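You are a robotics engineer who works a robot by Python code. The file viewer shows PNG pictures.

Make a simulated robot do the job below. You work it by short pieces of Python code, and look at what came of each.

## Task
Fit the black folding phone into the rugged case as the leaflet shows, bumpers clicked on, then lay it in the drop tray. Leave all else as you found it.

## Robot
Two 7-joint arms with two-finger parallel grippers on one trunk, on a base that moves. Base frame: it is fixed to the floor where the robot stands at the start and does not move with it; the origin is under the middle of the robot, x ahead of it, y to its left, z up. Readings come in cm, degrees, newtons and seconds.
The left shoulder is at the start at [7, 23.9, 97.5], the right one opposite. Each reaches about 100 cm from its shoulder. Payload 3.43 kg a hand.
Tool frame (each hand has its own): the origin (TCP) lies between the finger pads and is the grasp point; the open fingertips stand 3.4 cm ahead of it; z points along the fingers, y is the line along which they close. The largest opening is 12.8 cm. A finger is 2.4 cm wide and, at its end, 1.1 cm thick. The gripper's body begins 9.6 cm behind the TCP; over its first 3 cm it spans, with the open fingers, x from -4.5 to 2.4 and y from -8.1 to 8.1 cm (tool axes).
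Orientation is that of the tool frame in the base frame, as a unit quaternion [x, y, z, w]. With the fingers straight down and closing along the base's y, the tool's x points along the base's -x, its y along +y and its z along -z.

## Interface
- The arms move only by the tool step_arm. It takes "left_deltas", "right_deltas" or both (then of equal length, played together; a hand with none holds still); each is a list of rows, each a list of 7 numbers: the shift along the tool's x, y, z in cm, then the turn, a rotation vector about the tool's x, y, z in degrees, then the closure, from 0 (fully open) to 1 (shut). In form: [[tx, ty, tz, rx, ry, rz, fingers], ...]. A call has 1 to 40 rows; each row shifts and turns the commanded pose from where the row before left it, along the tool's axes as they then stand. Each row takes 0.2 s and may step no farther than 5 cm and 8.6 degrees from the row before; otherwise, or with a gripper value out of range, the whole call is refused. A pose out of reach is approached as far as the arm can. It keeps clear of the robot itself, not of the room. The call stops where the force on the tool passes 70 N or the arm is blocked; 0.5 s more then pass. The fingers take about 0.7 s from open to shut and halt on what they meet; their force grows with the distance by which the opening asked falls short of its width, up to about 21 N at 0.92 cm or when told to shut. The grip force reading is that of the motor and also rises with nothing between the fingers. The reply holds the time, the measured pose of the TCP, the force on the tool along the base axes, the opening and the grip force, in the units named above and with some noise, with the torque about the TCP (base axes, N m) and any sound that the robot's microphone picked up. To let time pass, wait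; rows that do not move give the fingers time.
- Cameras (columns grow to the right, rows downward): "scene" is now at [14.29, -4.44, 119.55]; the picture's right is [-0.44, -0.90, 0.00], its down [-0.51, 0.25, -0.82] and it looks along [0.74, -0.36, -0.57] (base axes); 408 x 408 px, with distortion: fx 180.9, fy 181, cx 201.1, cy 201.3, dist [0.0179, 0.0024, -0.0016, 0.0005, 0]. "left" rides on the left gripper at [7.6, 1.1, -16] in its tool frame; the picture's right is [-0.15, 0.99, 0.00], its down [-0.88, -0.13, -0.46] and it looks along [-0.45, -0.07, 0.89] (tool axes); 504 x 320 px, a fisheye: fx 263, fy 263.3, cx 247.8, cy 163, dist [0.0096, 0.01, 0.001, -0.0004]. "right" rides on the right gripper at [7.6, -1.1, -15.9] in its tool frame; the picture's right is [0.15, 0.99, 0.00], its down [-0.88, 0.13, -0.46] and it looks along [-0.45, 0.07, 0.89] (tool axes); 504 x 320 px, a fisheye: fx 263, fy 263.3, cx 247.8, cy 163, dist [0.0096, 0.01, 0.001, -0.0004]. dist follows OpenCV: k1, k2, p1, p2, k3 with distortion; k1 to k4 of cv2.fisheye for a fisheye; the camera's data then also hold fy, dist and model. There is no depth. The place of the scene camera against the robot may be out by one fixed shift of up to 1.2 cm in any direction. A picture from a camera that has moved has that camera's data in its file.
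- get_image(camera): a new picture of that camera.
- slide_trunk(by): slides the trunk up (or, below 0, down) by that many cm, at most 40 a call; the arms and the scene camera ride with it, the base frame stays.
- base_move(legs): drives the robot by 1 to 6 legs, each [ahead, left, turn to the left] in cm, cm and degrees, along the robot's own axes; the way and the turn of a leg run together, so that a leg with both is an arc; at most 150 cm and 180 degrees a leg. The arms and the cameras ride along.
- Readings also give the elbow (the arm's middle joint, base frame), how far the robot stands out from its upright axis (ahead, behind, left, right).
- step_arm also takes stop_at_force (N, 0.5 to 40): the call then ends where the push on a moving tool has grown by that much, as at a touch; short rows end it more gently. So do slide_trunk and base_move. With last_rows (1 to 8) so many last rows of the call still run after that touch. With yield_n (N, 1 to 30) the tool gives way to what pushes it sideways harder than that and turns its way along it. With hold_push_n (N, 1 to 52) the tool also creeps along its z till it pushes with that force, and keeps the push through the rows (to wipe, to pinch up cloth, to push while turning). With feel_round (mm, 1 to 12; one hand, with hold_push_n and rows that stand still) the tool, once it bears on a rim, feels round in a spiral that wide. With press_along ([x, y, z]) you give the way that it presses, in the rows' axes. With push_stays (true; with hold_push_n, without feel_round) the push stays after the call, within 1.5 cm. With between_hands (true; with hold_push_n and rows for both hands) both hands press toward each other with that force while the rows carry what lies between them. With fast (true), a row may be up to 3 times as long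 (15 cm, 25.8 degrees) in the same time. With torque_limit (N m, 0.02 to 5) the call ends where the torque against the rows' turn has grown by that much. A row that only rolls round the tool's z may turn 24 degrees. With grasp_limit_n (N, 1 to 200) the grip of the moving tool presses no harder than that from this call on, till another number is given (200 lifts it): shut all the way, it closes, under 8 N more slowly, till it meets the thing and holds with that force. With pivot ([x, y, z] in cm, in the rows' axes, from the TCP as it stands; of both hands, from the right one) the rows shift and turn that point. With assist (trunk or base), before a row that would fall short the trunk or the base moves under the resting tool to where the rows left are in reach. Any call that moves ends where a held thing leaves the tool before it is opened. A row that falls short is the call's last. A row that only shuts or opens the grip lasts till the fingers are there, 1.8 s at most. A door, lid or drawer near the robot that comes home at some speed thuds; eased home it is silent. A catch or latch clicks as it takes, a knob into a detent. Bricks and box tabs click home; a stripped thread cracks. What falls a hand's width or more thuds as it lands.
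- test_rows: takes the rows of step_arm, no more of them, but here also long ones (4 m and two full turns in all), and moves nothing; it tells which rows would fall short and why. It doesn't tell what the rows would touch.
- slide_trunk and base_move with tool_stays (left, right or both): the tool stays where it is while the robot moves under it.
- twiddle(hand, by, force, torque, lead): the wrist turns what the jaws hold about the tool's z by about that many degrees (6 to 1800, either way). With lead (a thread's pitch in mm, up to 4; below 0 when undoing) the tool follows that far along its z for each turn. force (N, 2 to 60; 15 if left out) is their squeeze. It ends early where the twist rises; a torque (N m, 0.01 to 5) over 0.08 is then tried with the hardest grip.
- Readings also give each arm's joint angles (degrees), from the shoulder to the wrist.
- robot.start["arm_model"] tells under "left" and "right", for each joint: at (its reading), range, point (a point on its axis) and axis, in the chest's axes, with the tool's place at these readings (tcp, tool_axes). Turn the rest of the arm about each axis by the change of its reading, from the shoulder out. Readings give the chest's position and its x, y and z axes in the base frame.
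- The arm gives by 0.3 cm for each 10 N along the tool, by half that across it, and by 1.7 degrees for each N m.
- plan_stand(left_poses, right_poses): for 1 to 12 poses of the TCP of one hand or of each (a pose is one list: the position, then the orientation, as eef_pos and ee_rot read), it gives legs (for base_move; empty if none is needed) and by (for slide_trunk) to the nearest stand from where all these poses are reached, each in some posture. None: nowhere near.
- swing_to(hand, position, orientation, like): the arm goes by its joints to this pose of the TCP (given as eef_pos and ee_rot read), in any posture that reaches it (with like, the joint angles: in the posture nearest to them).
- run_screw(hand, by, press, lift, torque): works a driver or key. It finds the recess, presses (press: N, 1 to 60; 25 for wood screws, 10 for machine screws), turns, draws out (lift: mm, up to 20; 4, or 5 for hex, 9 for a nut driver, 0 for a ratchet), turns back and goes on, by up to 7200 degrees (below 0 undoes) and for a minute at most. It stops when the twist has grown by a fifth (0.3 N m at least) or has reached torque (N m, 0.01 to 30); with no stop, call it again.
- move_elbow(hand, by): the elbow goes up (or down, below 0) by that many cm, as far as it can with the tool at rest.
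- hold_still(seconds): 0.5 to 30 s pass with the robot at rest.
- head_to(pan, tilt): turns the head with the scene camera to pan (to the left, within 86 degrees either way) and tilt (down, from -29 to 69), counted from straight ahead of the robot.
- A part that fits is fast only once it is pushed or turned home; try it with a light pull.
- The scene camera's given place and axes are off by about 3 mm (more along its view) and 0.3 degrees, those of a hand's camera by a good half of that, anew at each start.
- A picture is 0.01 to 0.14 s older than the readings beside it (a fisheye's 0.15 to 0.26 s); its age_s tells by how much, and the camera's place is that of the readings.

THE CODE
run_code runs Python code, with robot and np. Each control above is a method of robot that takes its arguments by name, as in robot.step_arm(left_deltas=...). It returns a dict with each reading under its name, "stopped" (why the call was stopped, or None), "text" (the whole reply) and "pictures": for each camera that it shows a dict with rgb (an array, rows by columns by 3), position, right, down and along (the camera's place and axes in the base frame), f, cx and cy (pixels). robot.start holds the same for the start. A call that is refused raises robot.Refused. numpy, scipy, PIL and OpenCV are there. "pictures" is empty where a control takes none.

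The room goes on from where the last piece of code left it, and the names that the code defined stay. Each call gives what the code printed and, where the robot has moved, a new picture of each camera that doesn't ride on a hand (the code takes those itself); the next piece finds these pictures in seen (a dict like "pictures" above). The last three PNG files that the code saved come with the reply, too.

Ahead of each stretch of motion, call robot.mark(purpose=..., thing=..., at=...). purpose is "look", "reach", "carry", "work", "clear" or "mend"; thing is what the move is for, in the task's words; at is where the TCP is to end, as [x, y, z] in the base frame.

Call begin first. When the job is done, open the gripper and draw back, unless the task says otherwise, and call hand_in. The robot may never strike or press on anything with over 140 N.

Request:
begin()

```text
The code runs in /workdir/runs/start0.
clock: 0.0
left_eef_pos: [64.91, 12.98, 101.34]
left_ee_rot: [0.0, 1.0, 0.001, -0.001]
left_ft_force: [-0.8, -0.1, -0.4]
left_torque: [-0.02, 0.02, 0.01]
left_finger_gap: 12.77
left_grip_force: 0.1
left_joint angles: [106.8, 22.0, -73.7, 75.7, 100.5, -115.2, 58.4]
left_elbow: [46.19, 37.04, 110.32]
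right_eef_pos: [46.51, -38.4, 96.32]
right_ee_rot: [0.0, 1.0, 0.001, -0.001]
right_ft_force: [0.1, -0.6, 0.2]
right_torque: [0.01, 0.03, -0.02]
right_finger_gap: 12.8
right_grip_force: 0.0
right_joint angles: [107.2, 64.7, -73.4, 114.9, -68.3, 115.2, -123.9]
right_elbow: [27.02, -61.46, 104.67]
trunk travel left (down, up): [-45.5, 48.5]
robot x, y, heading: [-0.02, 0.17, 0.1]
stands out: [70.5, 29.9, 45.3, 69.4]
chest position: [0.38, -0.15, 97.48]
chest axes: [[1.0, 0.0, -0.004], [0.0, 1.0, 0.0011], [0.004, -0.0011, 1.0]]
head pan, tilt: [-26.1, 34.7]
at 0 s; pictures: scene
```

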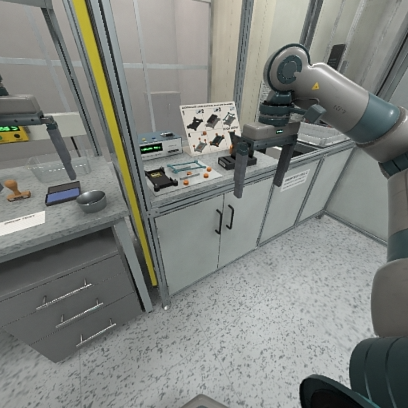

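```python
from PIL import Image
import cv2, json
print({k:(v if k not in('pictures',) else None) for k,v in robot.start.items()})
def save(p,name,scale=1,crop=None):
    a=p['rgb'] if isinstance(p,dict) else p
    a=np.asarray(a).astype(np.uint8)
    if crop: a=a[crop[1]:crop[3],crop[0]:crop[2]]
    a=cv2.resize(a,None,fx=scale,fy=scale,interpolation=cv2.INTER_CUBIC)
    Image.fromarray(a).save(name)
r=robot.get_image(camera='scene'); 
print({k:v for k,v in r['pictures']['scene'].items() if k!='rgb'})
S0=r['pictures']['scene']
save(S0,'s0.png',6,(120,80,290,220))
L0=robot.get_image(camera='left')['pictures']['left'];R0=robot.get_image(camera='right')['pictures']['right']
save(L0,'l0.png',2);save(R0,'r0.png',2)
print({k:v for k,v in L0.items() if k!='rgb'})
```

```text
{'stopped': None, 'text': 'clock: 0.0\nleft_eef_pos: [64.91, 12.98, 101.34]\nleft_ee_rot: [0.0, 1.0, 0.001, -0.001]\nleft_ft_force: [-0.8, -0.1, -0.4]\nleft_torque: [-0.02, 0.02, 0.01]\nleft_finger_gap: 12.77\nleft_grip_force: 0.1\nleft_joint angles: [106.8, 22.0, -73.7, 75.7, 100.5, -115.2, 58.4]\nleft_elbow: [46.19, 37.04, 110.32]\nright_eef_pos: [46.51, -38.4, 96.32]\nright_ee_rot: [0.0, 1.0, 0.001, -0.001]\nright_ft_force: [0.1, -0.6, 0.2]\nright_torque: [0.01, 0.03, -0.02]\nright_finger_gap: 12.8\nright_grip_force: 0.0\nright_joint angles: [107.2, 64.7, -73.4, 114.9, -68.3, 115.2, -123.9]\nright_elbow: [27.02, -61.46, 104.67]\ntrunk travel left (down, up): [-45.5, 48.5]\nrobot x, y, heading: [-0.02, 0.17, 0.1]\nstands out: [70.5, 29.9, 45.3, 69.4]\nchest position: [0.38, -0.15, 97.48]\nchest axes: [[1.0, 0.0, -0.004], [0.0, 1.0, 0.0011], [0.004, -0.0011, 1.0]]\nhead pan, tilt: [-26.1, 34.7]', 'clock': 0.0, 'left_eef_pos': [64.91, 12.98, 101.34], 'left_ee_rot': [0.0, 1.0, 0.001, -0.001], 'left_ft_force':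 [-0.8, -0.1, -0.4], 'left_torque': [-0.02, 0.02, 0.01], 'left_finger_gap': 12.77, 'left_grip_force': 0.1, 'left_joint angles': [106.8, 22.0, -73.7, 75.7, 100.5, -115.2, 58.4], 'left_elbow': [46.19, 37.04, 110.32], 'right_eef_pos': [46.51, -38.4, 96.32], 'right_ee_rot': [0.0, 1.0, 0.001, -0.001], 'right_ft_force': [0.1, -0.6, 0.2], 'right_torque': [0.01, 0.03, -0.02], 'right_finger_gap': 12.8, 'right_grip_force': 0.0, 'right_joint angles': [107.2, 64.7, -73.4, 114.9, -68.3, 115.2, -123.9], 'right_elbow': [27.02, -61.46, 104.67], 'trunk travel left (down, up)': [-45.5, 48.5], 'robot x, y, heading': [-0.02, 0.17, 0.1], 'stands out': [70.5, 29.9, 45.3, 69.4], 'chest position': [0.38, -0.15, 97.48], 'chest axes': [[1.0, 0.0, -0.004], [0.0, 1.0, 0.0011], [0.004, -0.0011, 1.0]], 'head pan, tilt': [-26.1, 34.7], 'pictures': None, 'arm_model': {'left': {'at': [106.79, 22.04, -73.67, 75.73, 100.51, -115.23, 58.35], 'range': [[-66.0, 170.0], [-23.0, 147.0], [-147.0, 147.0], [2.0, 144.0], [-164.0, 164.0], [-115.0, 115.0], [-172.0, 172.0]], 'point': [[6.61, 16.44, 0.04], [6.61, 24.05, 0.04], [18.0, 28.88, 3.52], [45.43, 37.24, 12.87], [53.11, 30.86, 18.06], [63.93, 13.26, 27.91], [63.97, 13.25, 22.41]], 'axis': [[0.0, -1.0, 0.0011], [-0.2927, 0.0011, 0.9562], [-0.8863, -0.3756, -0.2709], [0.3818, -0.2616, -0.8864], [-0.4724, 0.7691, -0.4305], [-0.8507, -0.5257, -0.0056], [-0.0072, 0.001, 1.0]], 'slides': [False, False, False, False, False, False, False], 'tcp': [64.1, 13.24, 4.31], 'tool_axes': [[-1.0, -0.0011, -0.0072], [-0.0011, 1.0, -0.001], [0.0072, -0.001, -1.0]]}, 'right': {'at': [107.15, 64.67, -73.36, 114.86, -68.32, 115.22, -123.86], 'range': [[-66.0, 170.0], [-23.0, 147.0], [-147.0, 147.0], [2.0, 144.0], [-164.0, 164.0], [-115.0, 115.0], [-172.0, 172.0]], 'point': [[6.61,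 -16.22, 0.08], [6.61, -23.83, 0.09], [11.86, -35.45, 1.75], [26.52, -61.21, 7.34], [34.14, -55.22, 13.07], [45.59, -38.0, 22.87], [45.63, -38.01, 17.37]], 'axis': [[0.0, -1.0, 0.0011], [0.2987, -0.0011, -0.9543], [0.4083, -0.9037, 0.1288], [-0.5333, -0.1216, 0.8372], [0.5006, 0.7524, 0.4282], [-0.8307, 0.5567, -0.007], [0.0071, -0.002, -1.0]], 'slides': [False, False, False, False, False, False, False], 'tcp': [45.76, -38.04, -0.73], 'tool_axes': [[-1.0, -0.0006, -0.0071], [-0.0006, 1.0, -0.002], [0.0071, -0.002, -1.0]]}}}
{'position': array([ 14.29,  -4.44, 119.55]), 'right': array([-4.393e-01, -8.984e-01,  7.000e-04]), 'down': array([-0.5146,  0.2509, -0.8199]), 'along': array([ 0.7364, -0.3605, -0.5725]), 'f': 180.9, 'cx': 201.1, 'cy': 201.3, 'fy': 181.0, 'dist': array([ 0.0179,  0.0024, -0.0016,  0.0005,  0.    ]), 'model': 'radial', 'age_s': 0.046}
{'position': array([ 57.24,  14.13, 117.24]), 'right': array([0.1453, 0.9894, 0.0015]), 'down': array([ 0.8814, -0.1302,  0.4542]), 'along': array([ 0.4495, -0.0647, -0.8909]), 'f': 263.0, 'cx': 247.8, 'cy': 163.0, 'fy': 263.3, 'dist': array([ 0.0096,  0.01  ,  0.001 , -0.0004]), 'model': 'fisheye', 'age_s': 0.208}
at 0 s; pictures: s0.png, l0.png, r0.png
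```

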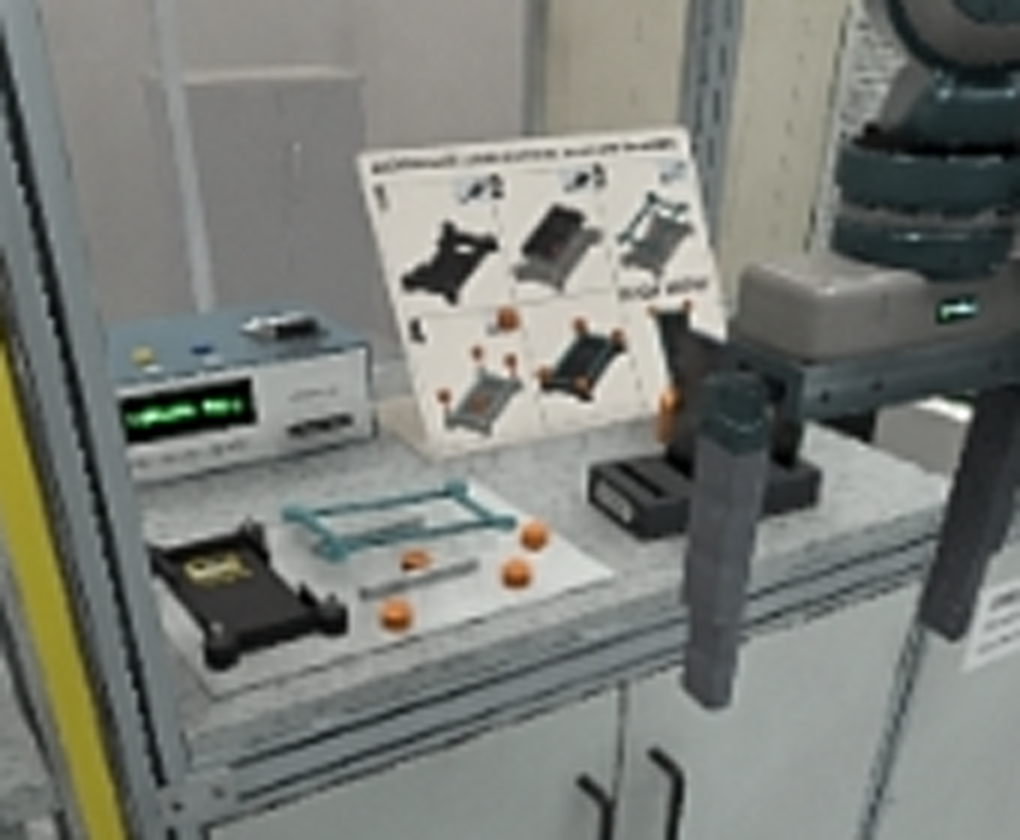

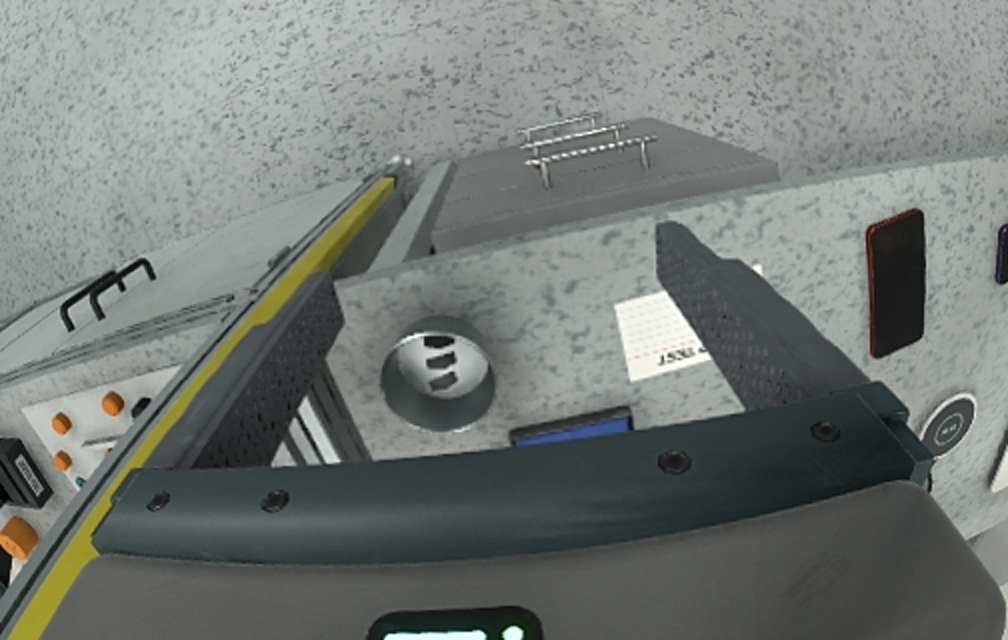

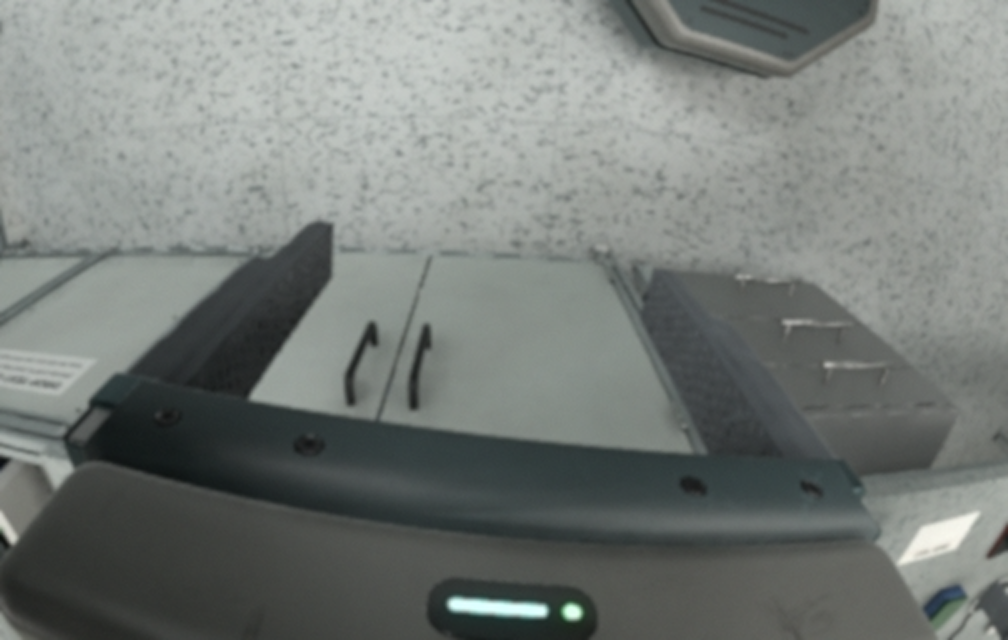

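```python
save(S0,'s0.png',3)
robot.mark(purpose='look',thing='black folding phone',at=[64.9,13,101.3])
r=robot.head_to(pan=22,tilt=35)
print(r['text'])
S1=robot.get_image(camera='scene')['pictures']['scene']
save(S1,'s1.png',3)
```

```text
clock: 1.6
left_eef_pos: [64.9, 12.99, 101.38]
left_ee_rot: [0.0, 1.0, 0.001, -0.001]
left_ft_force: [-0.2, 0.0, -0.5]
left_torque: [0.04, 0.01, -0.02]
left_finger_gap: 12.77
left_grip_force: 0.0
left_joint angles: [106.8, 22.0, -73.7, 75.7, 100.5, -115.3, 58.3]
left_elbow: [46.19, 37.04, 110.32]
right_eef_pos: [46.54, -38.3, 96.14]
right_ee_rot: [0.0, 1.0, 0.001, -0.001]
right_ft_force: [0.4, -0.6, -1.8]
right_torque: [0.0, -0.02, -0.02]
right_finger_gap: 12.8
right_grip_force: 0.1
right_joint angles: [107.1, 64.7, -73.4, 114.8, -68.3, 115.2, -124.0]
right_elbow: [27.02, -61.46, 104.67]
trunk travel left (down, up): [-45.5, 48.5]
robot x, y, heading: [-0.02, 0.17, 0.1]
stands out: [70.5, 29.9, 45.3, 69.4]
chest position: [0.38, -0.15, 97.48]
chest axes: [[1.0, 0.0, -0.004], [0.0, 1.0, 0.0011], [0.004, -0.0011, 1.0]]
head pan, tilt: [22.0, 34.9]
at 2 s; pictures: scene, s0.png, s1.png
```

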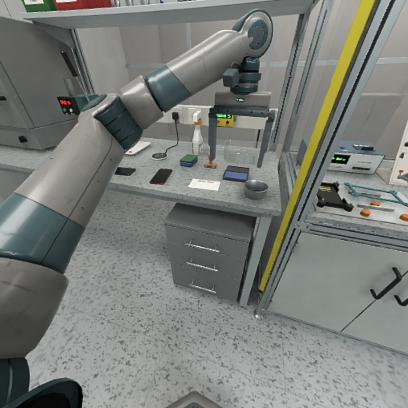

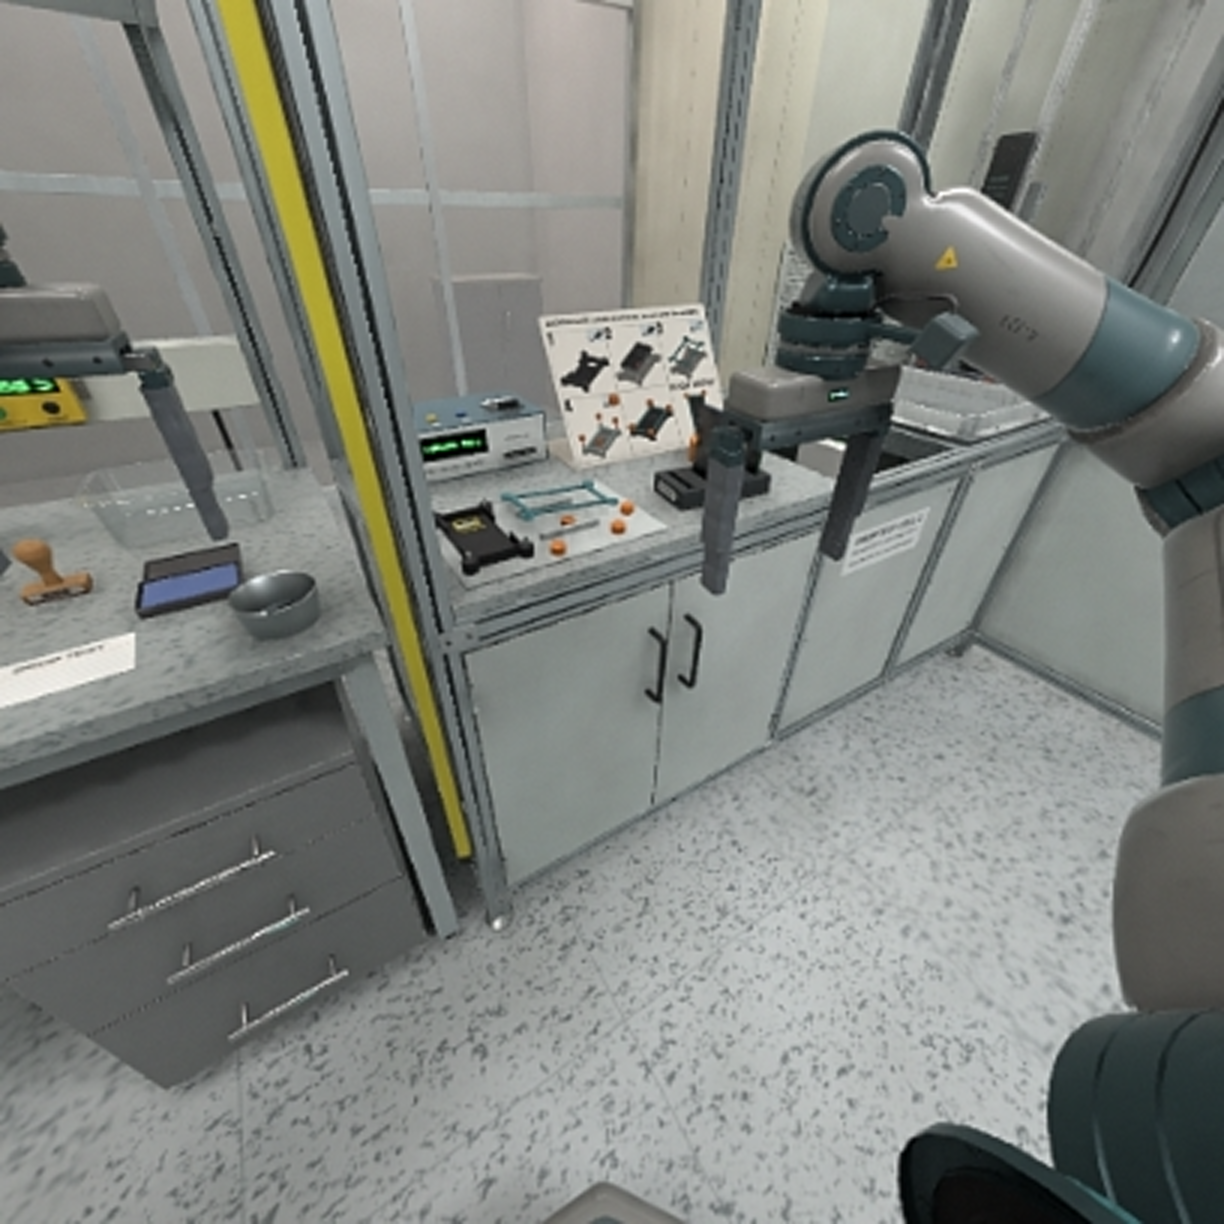

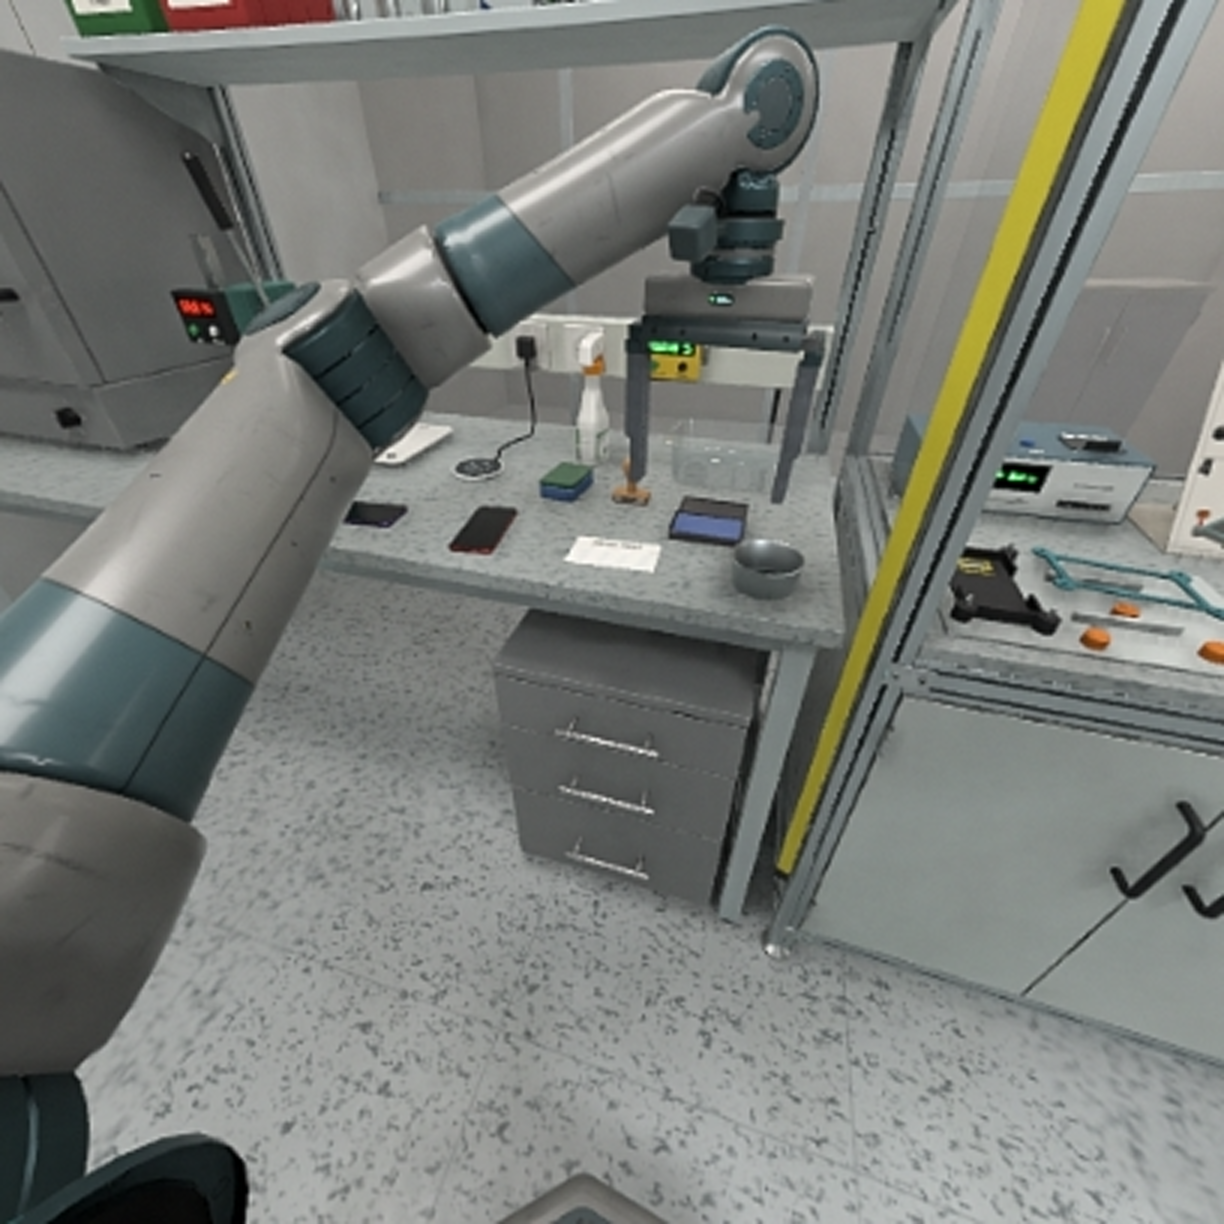

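```python
from scipy.spatial.transform import Rotation as Rot
def Kof(p): return np.array([[p['f'],0,p['cx']],[0,p.get('fy',p['f']),p['cy']],[0,0,1.]])
def Rof(p):
    M=np.array([p['right'],p['down'],p['along']],float).T
    u,s,vt=np.linalg.svd(M); return u@vt
def rays(p,uv):
    uv=np.array(uv,float).reshape(-1,1,2)
    if p['model']=='fisheye': n=cv2.fisheye.undistortPoints(uv,Kof(p),np.array(p['dist'],float).reshape(4,1))
    else: n=cv2.undistortPoints(uv,Kof(p),np.array(p['dist'],float))
    n=n.reshape(-1,2); d=np.c_[n,np.ones(len(n))]@Rof(p).T
    return d/np.linalg.norm(d,axis=1,keepdims=True)
def onz(p,uv,z):
    d=rays(p,uv); o=np.array(p['position'],float)
    return np.squeeze(o+d*((z-o[2])/d[:,2:3]))
def proj(p,P):
    P=np.array(P,float).reshape(-1,3); c=(P-np.array(p['position'],float))@Rof(p)
    k=np.array(p['dist'],float)
    if p['model']=='fisheye':
        rr=np.hypot(c[:,0],c[:,1])+1e-12; th=np.arctan2(rr,c[:,2])
        td=th*(1+k[0]*th**2+k[1]*th**4+k[2]*th**6+k[3]*th**8)
        x=c[:,0]/rr*td;y=c[:,1]/rr*td
    else:
        x0=c[:,0]/c[:,2];y0=c[:,1]/c[:,2];r2=x0*x0+y0*y0;f=1+k[0]*r2+k[1]*r2*r2+k[4]*r2**3
        x=x0*f+2*k[2]*x0*y0+k[3]*(r2+2*x0*x0);y=y0*f+k[2]*(r2+2*y0*y0)+2*k[3]*x0*y0
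    return np.squeeze(np.c_[x*p['f']+p['cx'],y*p.get('fy',p['f'])+p['cy']])
def tri(obs):
    A=np.zeros((3,3));b=np.zeros(3)
    for p,uv in obs:
        d=rays(p,uv)[0];M=np.eye(3)-np.outer(d,d);A+=M;b+=M@np.array(p['position'],float)
    X=np.linalg.solve(A,b)
    return X,[np.round(proj(p,X)-np.array(uv),1) for p,uv in obs]
def avgimg(cam,n=6):
    ps=[robot.get_image(camera=cam)['pictures'][cam] for _ in range(n)]
    p=dict(ps[-1]); p['rgb']=np.mean([q['rgb'].astype(float) for q in ps],0)
    for k in('position','right','down','along'): p[k]=np.mean([q[k] for q in ps],0)
    return p
def save(p,name,scale=1,crop=None,grid=0,gamma=1,pts=None):
    a=p['rgb'] if isinstance(p,dict) else p
    a=np.asarray(a).astype(np.float32)
    x0=y0=0
    if crop: a=a[crop[1]:crop[3],crop[0]:crop[2]];x0,y0=crop[:2]
    h,w=a.shape[:2]
    a=cv2.resize(a,None,fx=scale,fy=scale,interpolation=cv2.INTER_CUBIC)
    a=(255*(np.clip(a,0,255)/255)**gamma).astype(np.uint8).copy()
    if grid:
        for x in range((x0//grid+1)*grid,x0+w,grid):
            X=int((x-x0+.5)*scale);cv2.line(a,(X,0),(X,8),(255,0,0),1);cv2.putText(a,str(x),(X-10,20),0,.4,(255,0,0),1)
            for y in range((y0//grid+1)*grid,y0+h,grid):
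                Y=int((y-y0+.5)*scale);cv2.circle(a,(X,Y),1,(255,0,0),-1)
        for y in range((y0//grid+1)*grid,y0+h,grid):
            Y=int((y-y0+.5)*scale);cv2.line(a,(0,Y),(8,Y),(255,0,0),1);cv2.putText(a,str(y),(10,Y+4),0,.4,(255,0,0),1)
    if pts is not None:
        for u,v in np.array(pts).reshape(-1,2):
            cv2.circle(a,(int((u-x0+.5)*scale),int((v-y0+.5)*scale)),2,(0,255,0),-1)
    Image.fromarray(a).save(name)
S1=avgimg('scene',8)
save(S1,'a.png',8,(100,120,230,210),grid=10)
save(S1,'b.png',9,(300,130,408,240),grid=10)
L0=avgimg('left',6)
save(L0,'c.png',2.5,grid=20)
```

```text
at 2 s; pictures: a.png, b.png, c.png
```

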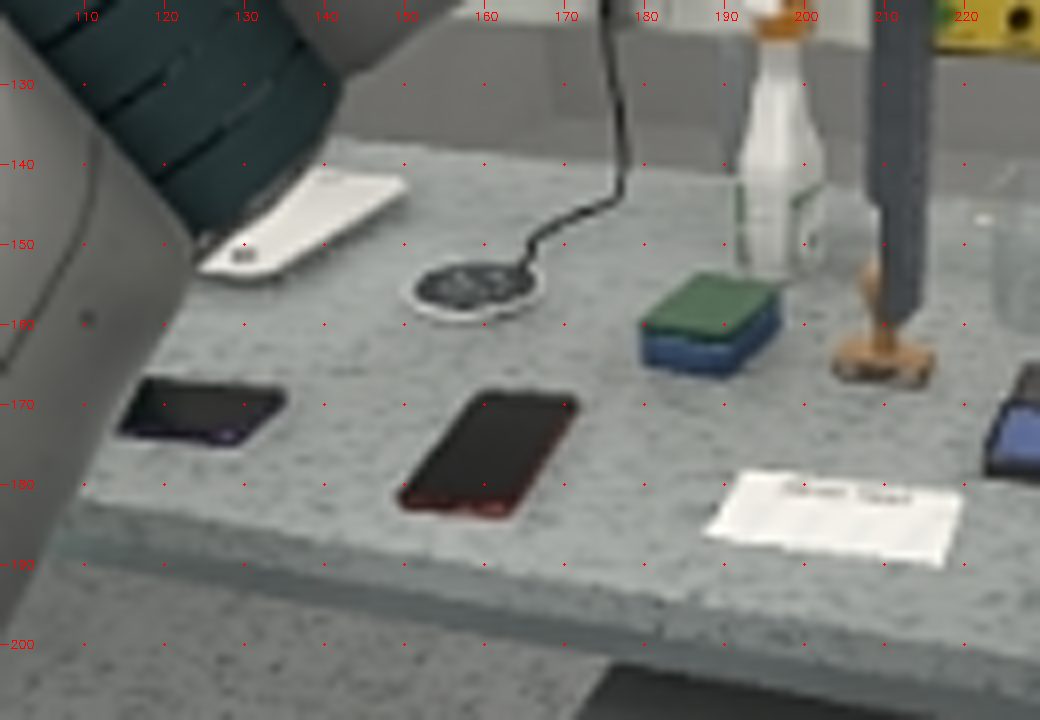

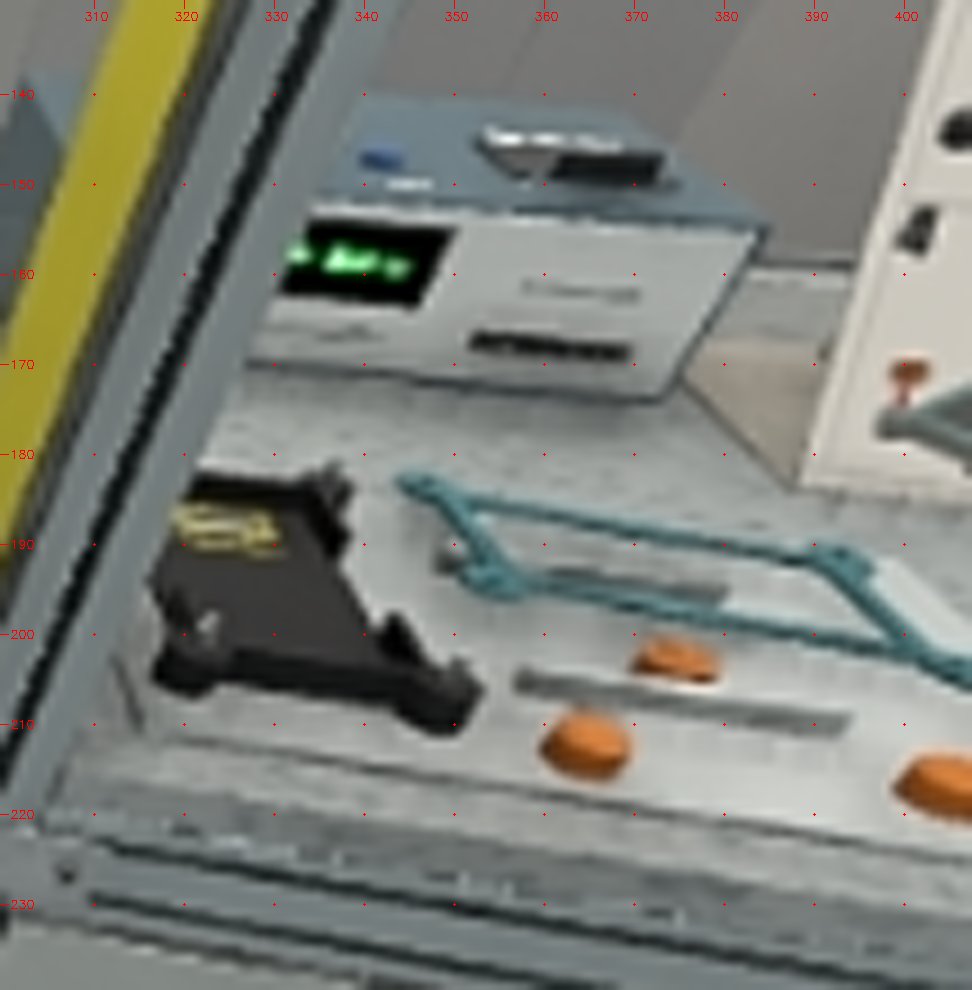

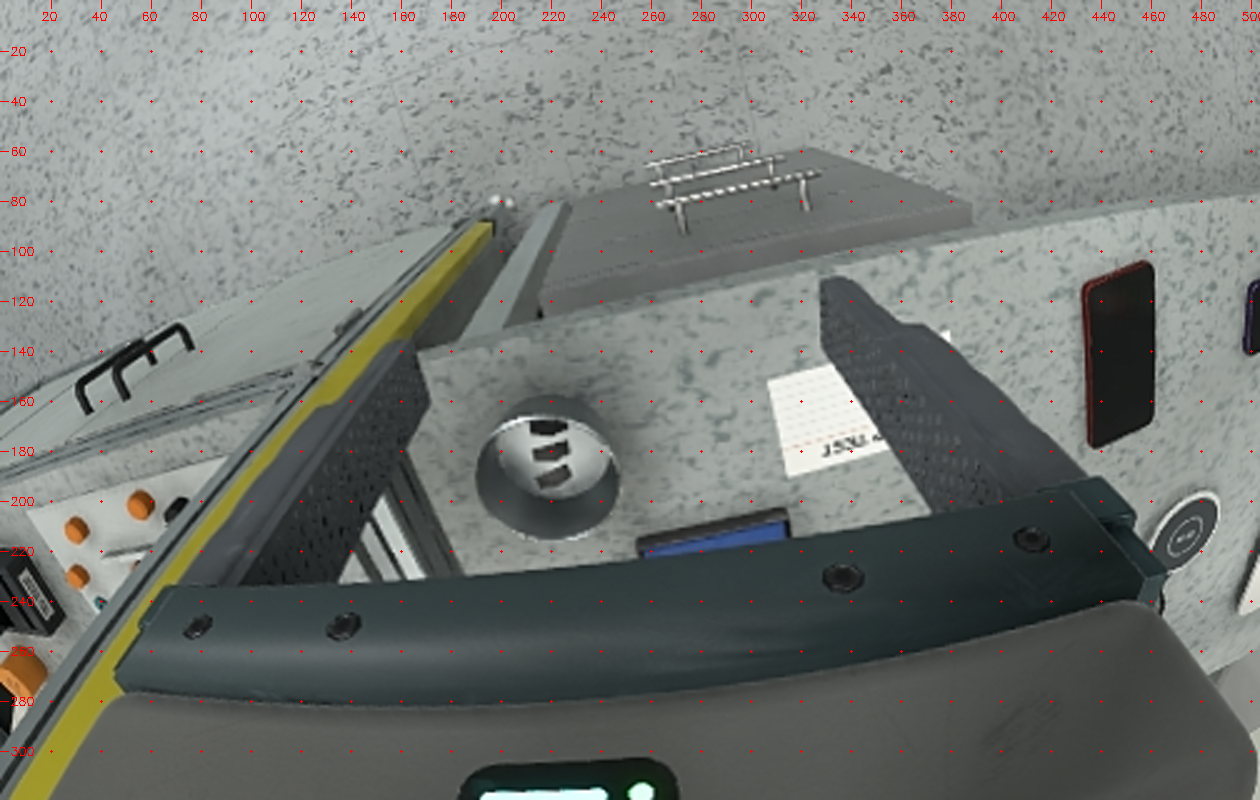

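```python
np.set_printoptions(precision=2,suppress=True,linewidth=150)
for a,b in [((149,181),(459,104)),((163.5,183),(433,114)),((171.5,169.5),(436,178)),((160,168.5),(461,168)),((217.5,190),(305.5,151.5)),((219.5,181),(314,190))]:
    print(tri([(S1,a),(L0,b)]))
print('bumper',tri([(S1,(364.5,212)),(L0,(55.5,201))]),tri([(S1,(404,217)),(L0,(30,211))]))
print(tri([(S0,(186,182.3)),(L0,(55.5,201))]),tri([(S0,(206,175.3)),(L0,(30,211))]),tri([(S0,(208.6,169)),(L0,(30.5,230))]))
save(S0,'a.png',8,(220,100,360,210),grid=10)
save(S1,'b.png',7,(0,80,150,210),grid=10)
```

```text
(array([69.06, 49.07, 82.27]), [array([0.7, 0.5]), array([ 1.9, -0. ])])
(array([70.59, 43.17, 81.91]), [array([0.3, 0.2]), array([ 0.8, -0. ])])
(array([83.52, 46.61, 81.8 ]), [array([0.4, 0.3]), array([1., 0.])])
(array([82.06, 52.32, 82.14]), [array([-0.1, -0.1]), array([-0.3, -0. ])])
(array([74.66, 20.64, 81.34]), [array([0.2, 0. ]), array([ 0.6, -0.2])])
(array([81.69, 21.86, 81.6 ]), [array([0.5, 0. ]), array([ 1.3, -0.4])])
bumper (array([ 77.84, -28.09,  82.03]), [array([-0.2,  0.1]), array([-0.2,  0.2])]) (array([ 79.95, -38.79,  81.69]), [array([ 0.1, -0.1]), array([ 0.1, -0.1])])
(array([ 78.  , -28.39,  81.91]), [array([-0.1,  0.4]), array([-0.5,  0.6])]) (array([ 80.06, -39.02,  81.84]), [array([-0.2,  0.5]), array([-0.7,  0.8])]) (array([ 85.5 , -43.27,  81.86]), [array([-0.1,  0.4]), array([-0.5,  0.6])])
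at 2 s; pictures: a.png, b.png
```

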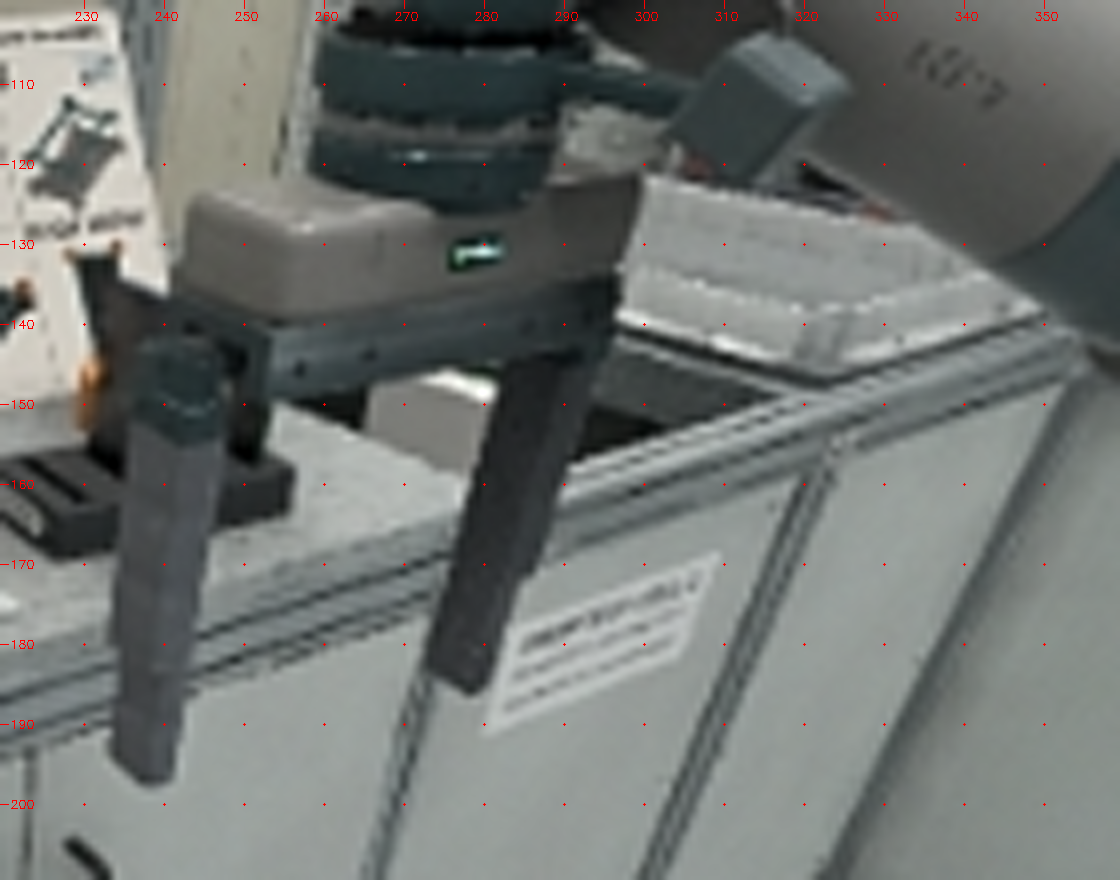

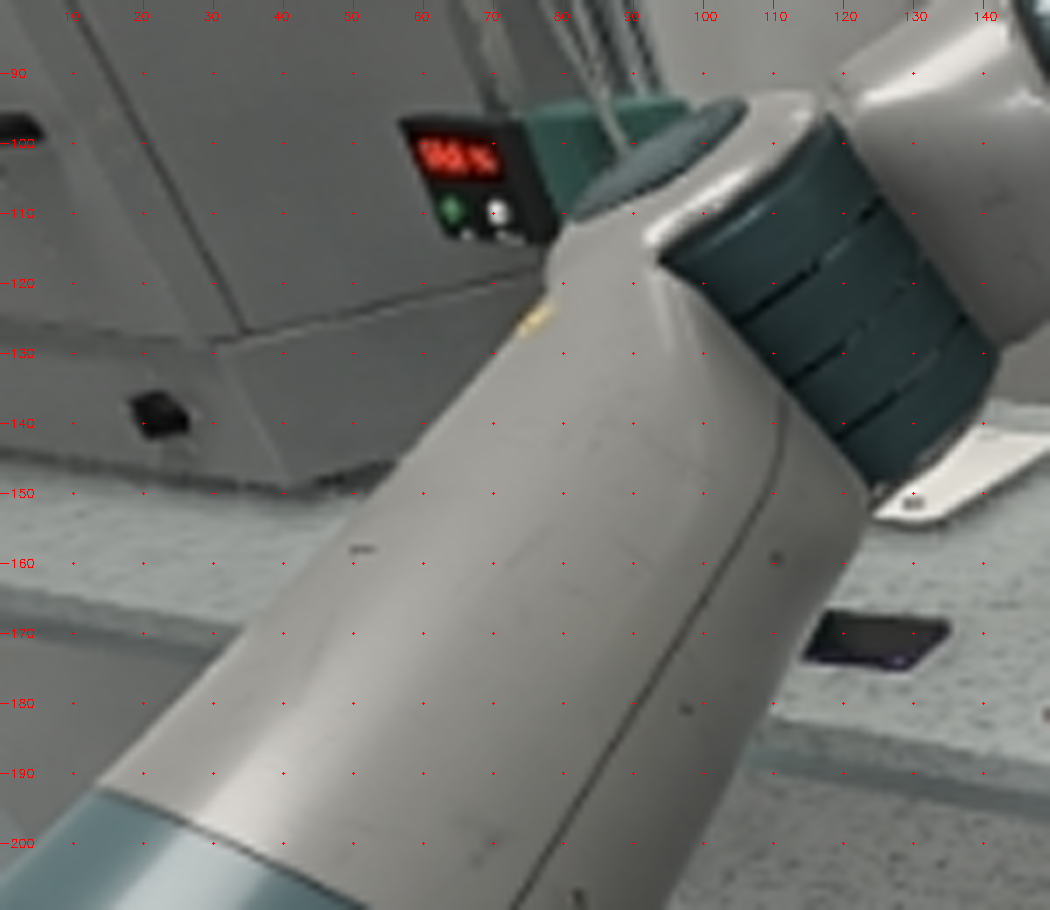

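```python
def topview(p,z,xr,yr,s=8,name=None,grid=10,gamma=1):
    # image up = +x, image left = +y
    xs=np.arange(xr[1],xr[0],-1/s);ys=np.arange(yr[1],yr[0],-1/s)
    X,Y=np.meshgrid(xs,ys,indexing='ij');P=np.c_[X.ravel(),Y.ravel(),np.full(X.size,z)]
    uv=proj(p,P).astype(np.float32)
    c=(P-p['position'])@Rof(p);uv[c[:,2]<0.3*np.linalg.norm(c,axis=1)]=-10
    a=cv2.remap(np.asarray(p['rgb'],np.float32),uv[:,0].reshape(X.shape),uv[:,1].reshape(X.shape),cv2.INTER_CUBIC)
    a=(255*(np.clip(a,0,255)/255)**gamma).astype(np.uint8).copy()
    if grid:
        for x in np.arange(np.ceil(xr[0]/grid)*grid,xr[1],grid):
            i=int(round((xr[1]-x)*s));cv2.putText(a,'%g'%x,(2,i+4),0,.4,(255,0,0),1)
            for y in np.arange(np.ceil(yr[0]/grid)*grid,yr[1],grid):
                j=int(round((yr[1]-y)*s));cv2.circle(a,(j,i),1,(255,0,0),-1)
        for y in np.arange(np.ceil(yr[0]/grid)*grid,yr[1],grid):
            j=int(round((yr[1]-y)*s));cv2.putText(a,'%g'%y,(j-10,12),0,.4,(255,0,0),1)
    if name: Image.fromarray(a).save(name)
    return a
topview(S1,81.3,(50,140),(-50,150),6,'a.png')
topview(S0,81.3,(50,140),(-180,30),6,'b.png')
print(onz(S1,[(114,173.5),(129,175),(135.5,168.5),(117,167)],82))
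R0=avgimg('right',4)
save(R0,'c.png',2.5,grid=20)
```

```text
[[69.71 69.02 82.  ]
 [71.08 61.66 82.  ]
 [77.8  63.39 82.  ]
 [75.8  72.88 82.  ]]
at 2 s; pictures: a.png, b.png, c.png
```

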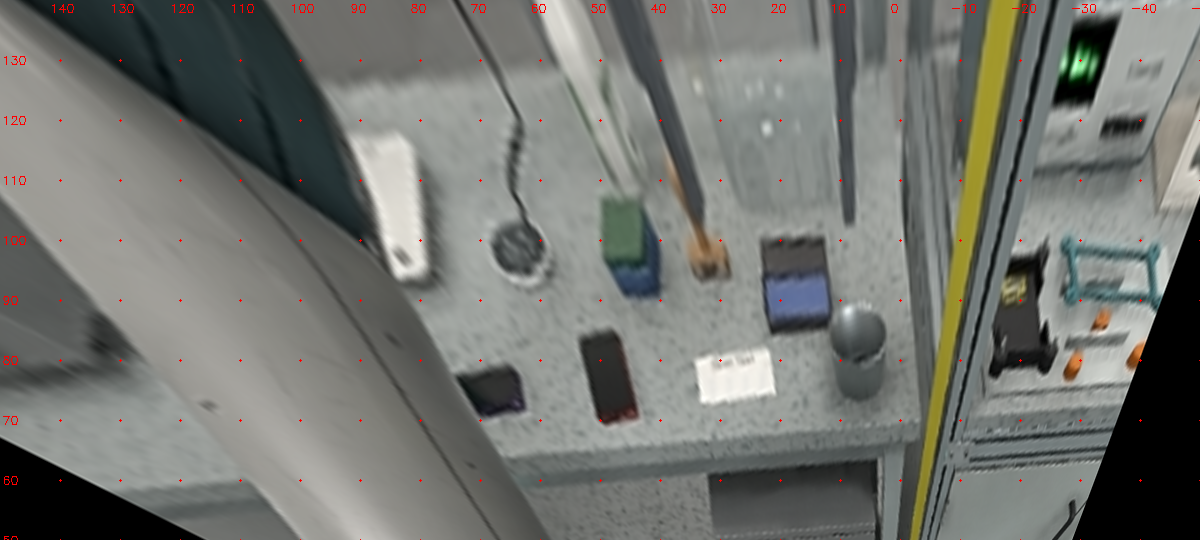

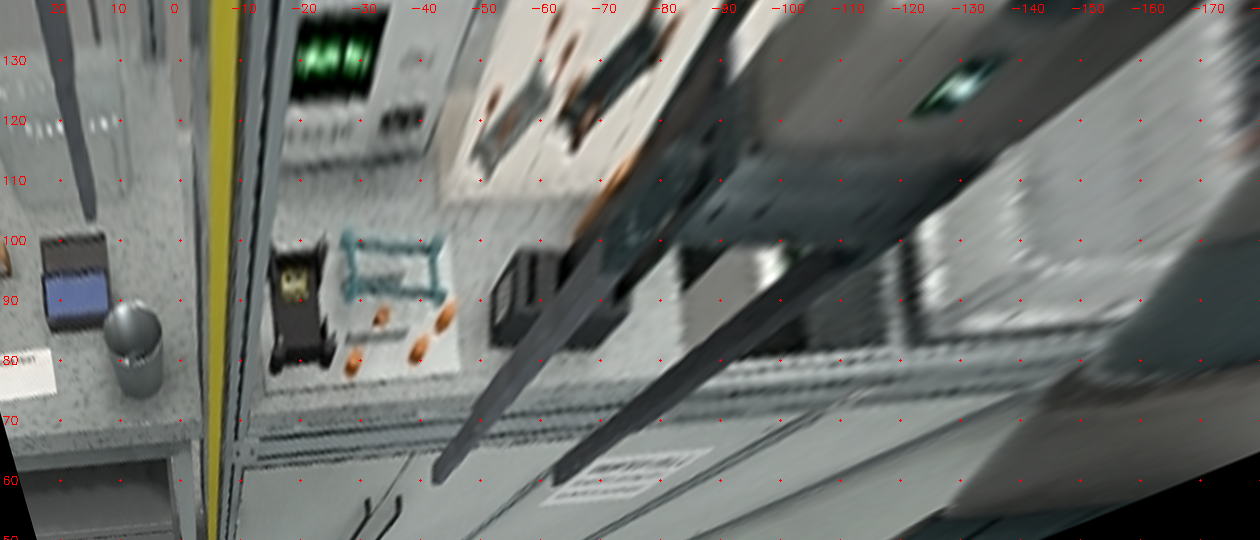

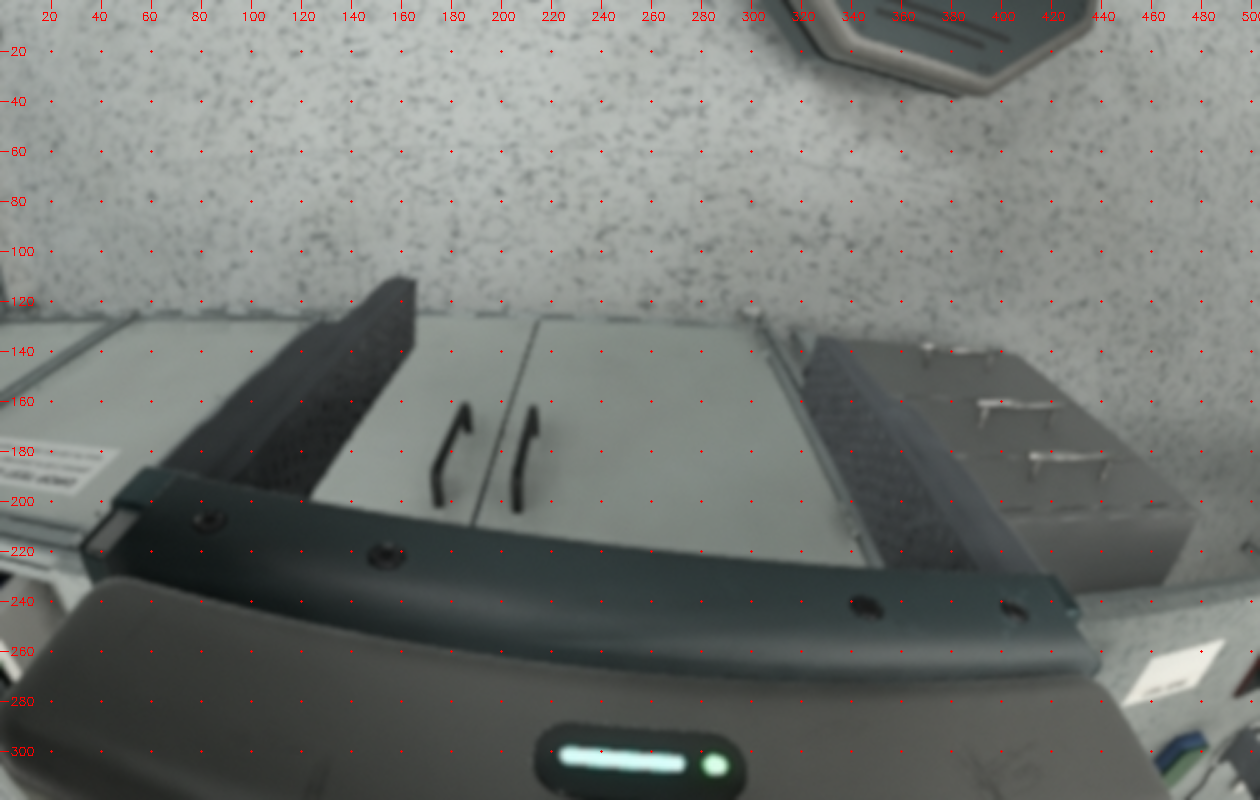

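```python
robot.mark(purpose='look',thing='black folding phone',at=[64.9,13,101.3])
r=robot.head_to(pan=70,tilt=35)
S2=avgimg('scene',6)
print(S2['position'])
save(S2,'a.png',3)
topview(S2,81.3,(50,140),(0,200),6,'b.png');
```

```text
[  8.83   9.07 119.55]
at 3 s; pictures: scene, a.png, b.png
```

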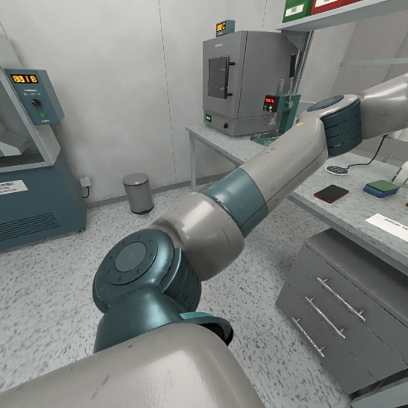

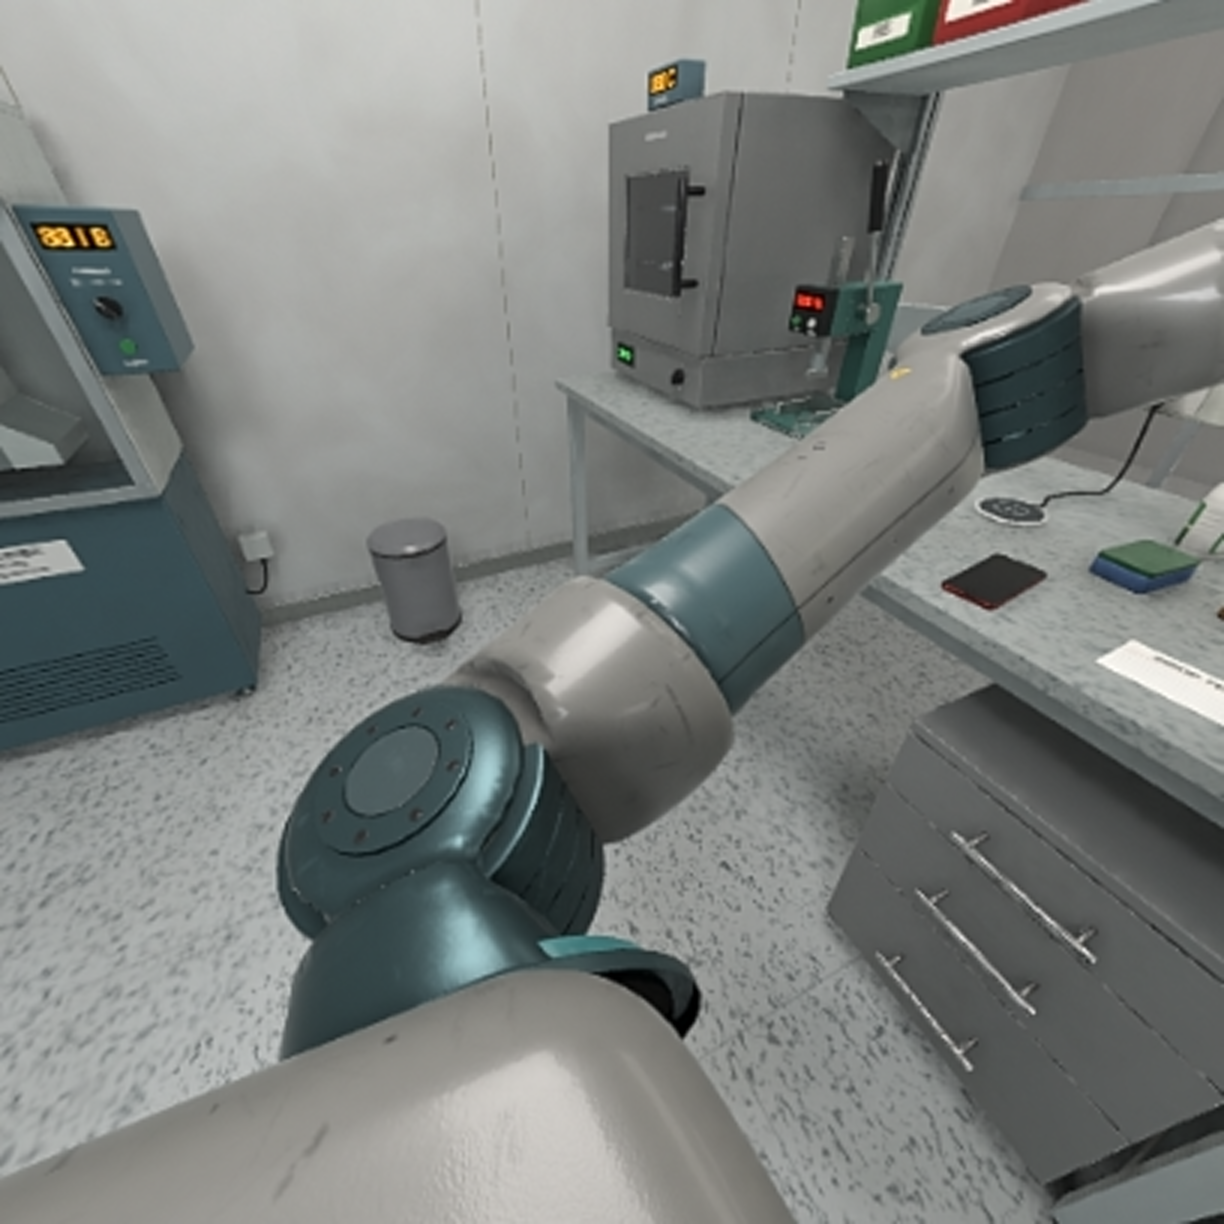

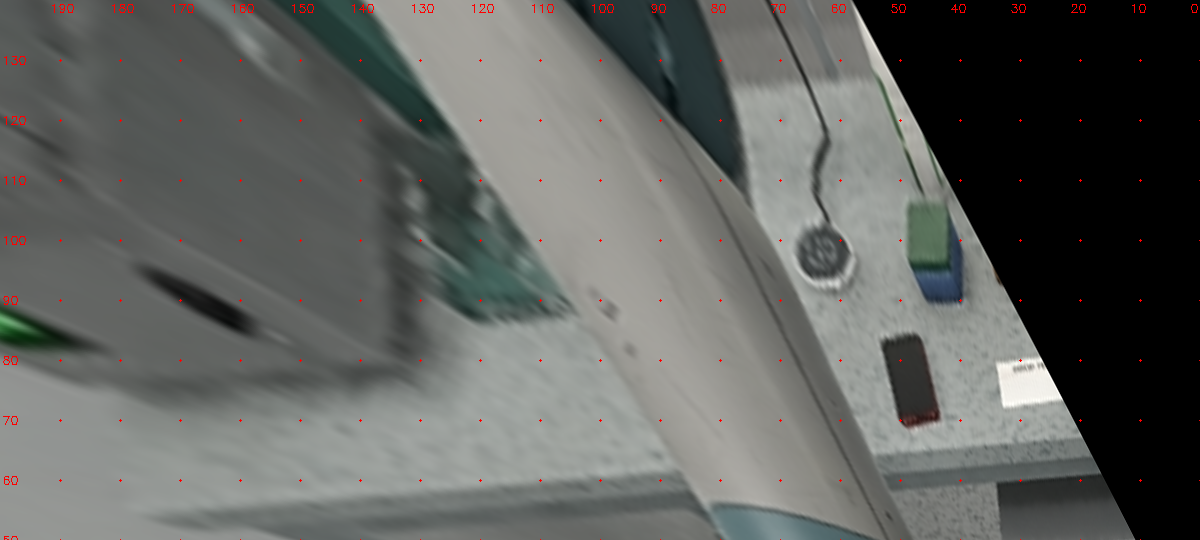

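```python
r=robot.head_to(pan=2,tilt=30)
S3=avgimg('scene',8)
print(S3['position'])
save(S3,'a.png',7,(250,100,408,250),grid=10,gamma=0.8)
save(L0,'b.png',8,(0,180,100,320),grid=10,gamma=0.8)
```

```text
[ 15.56   0.22 120.36]
at 5 s; pictures: scene, a.png, b.png
```

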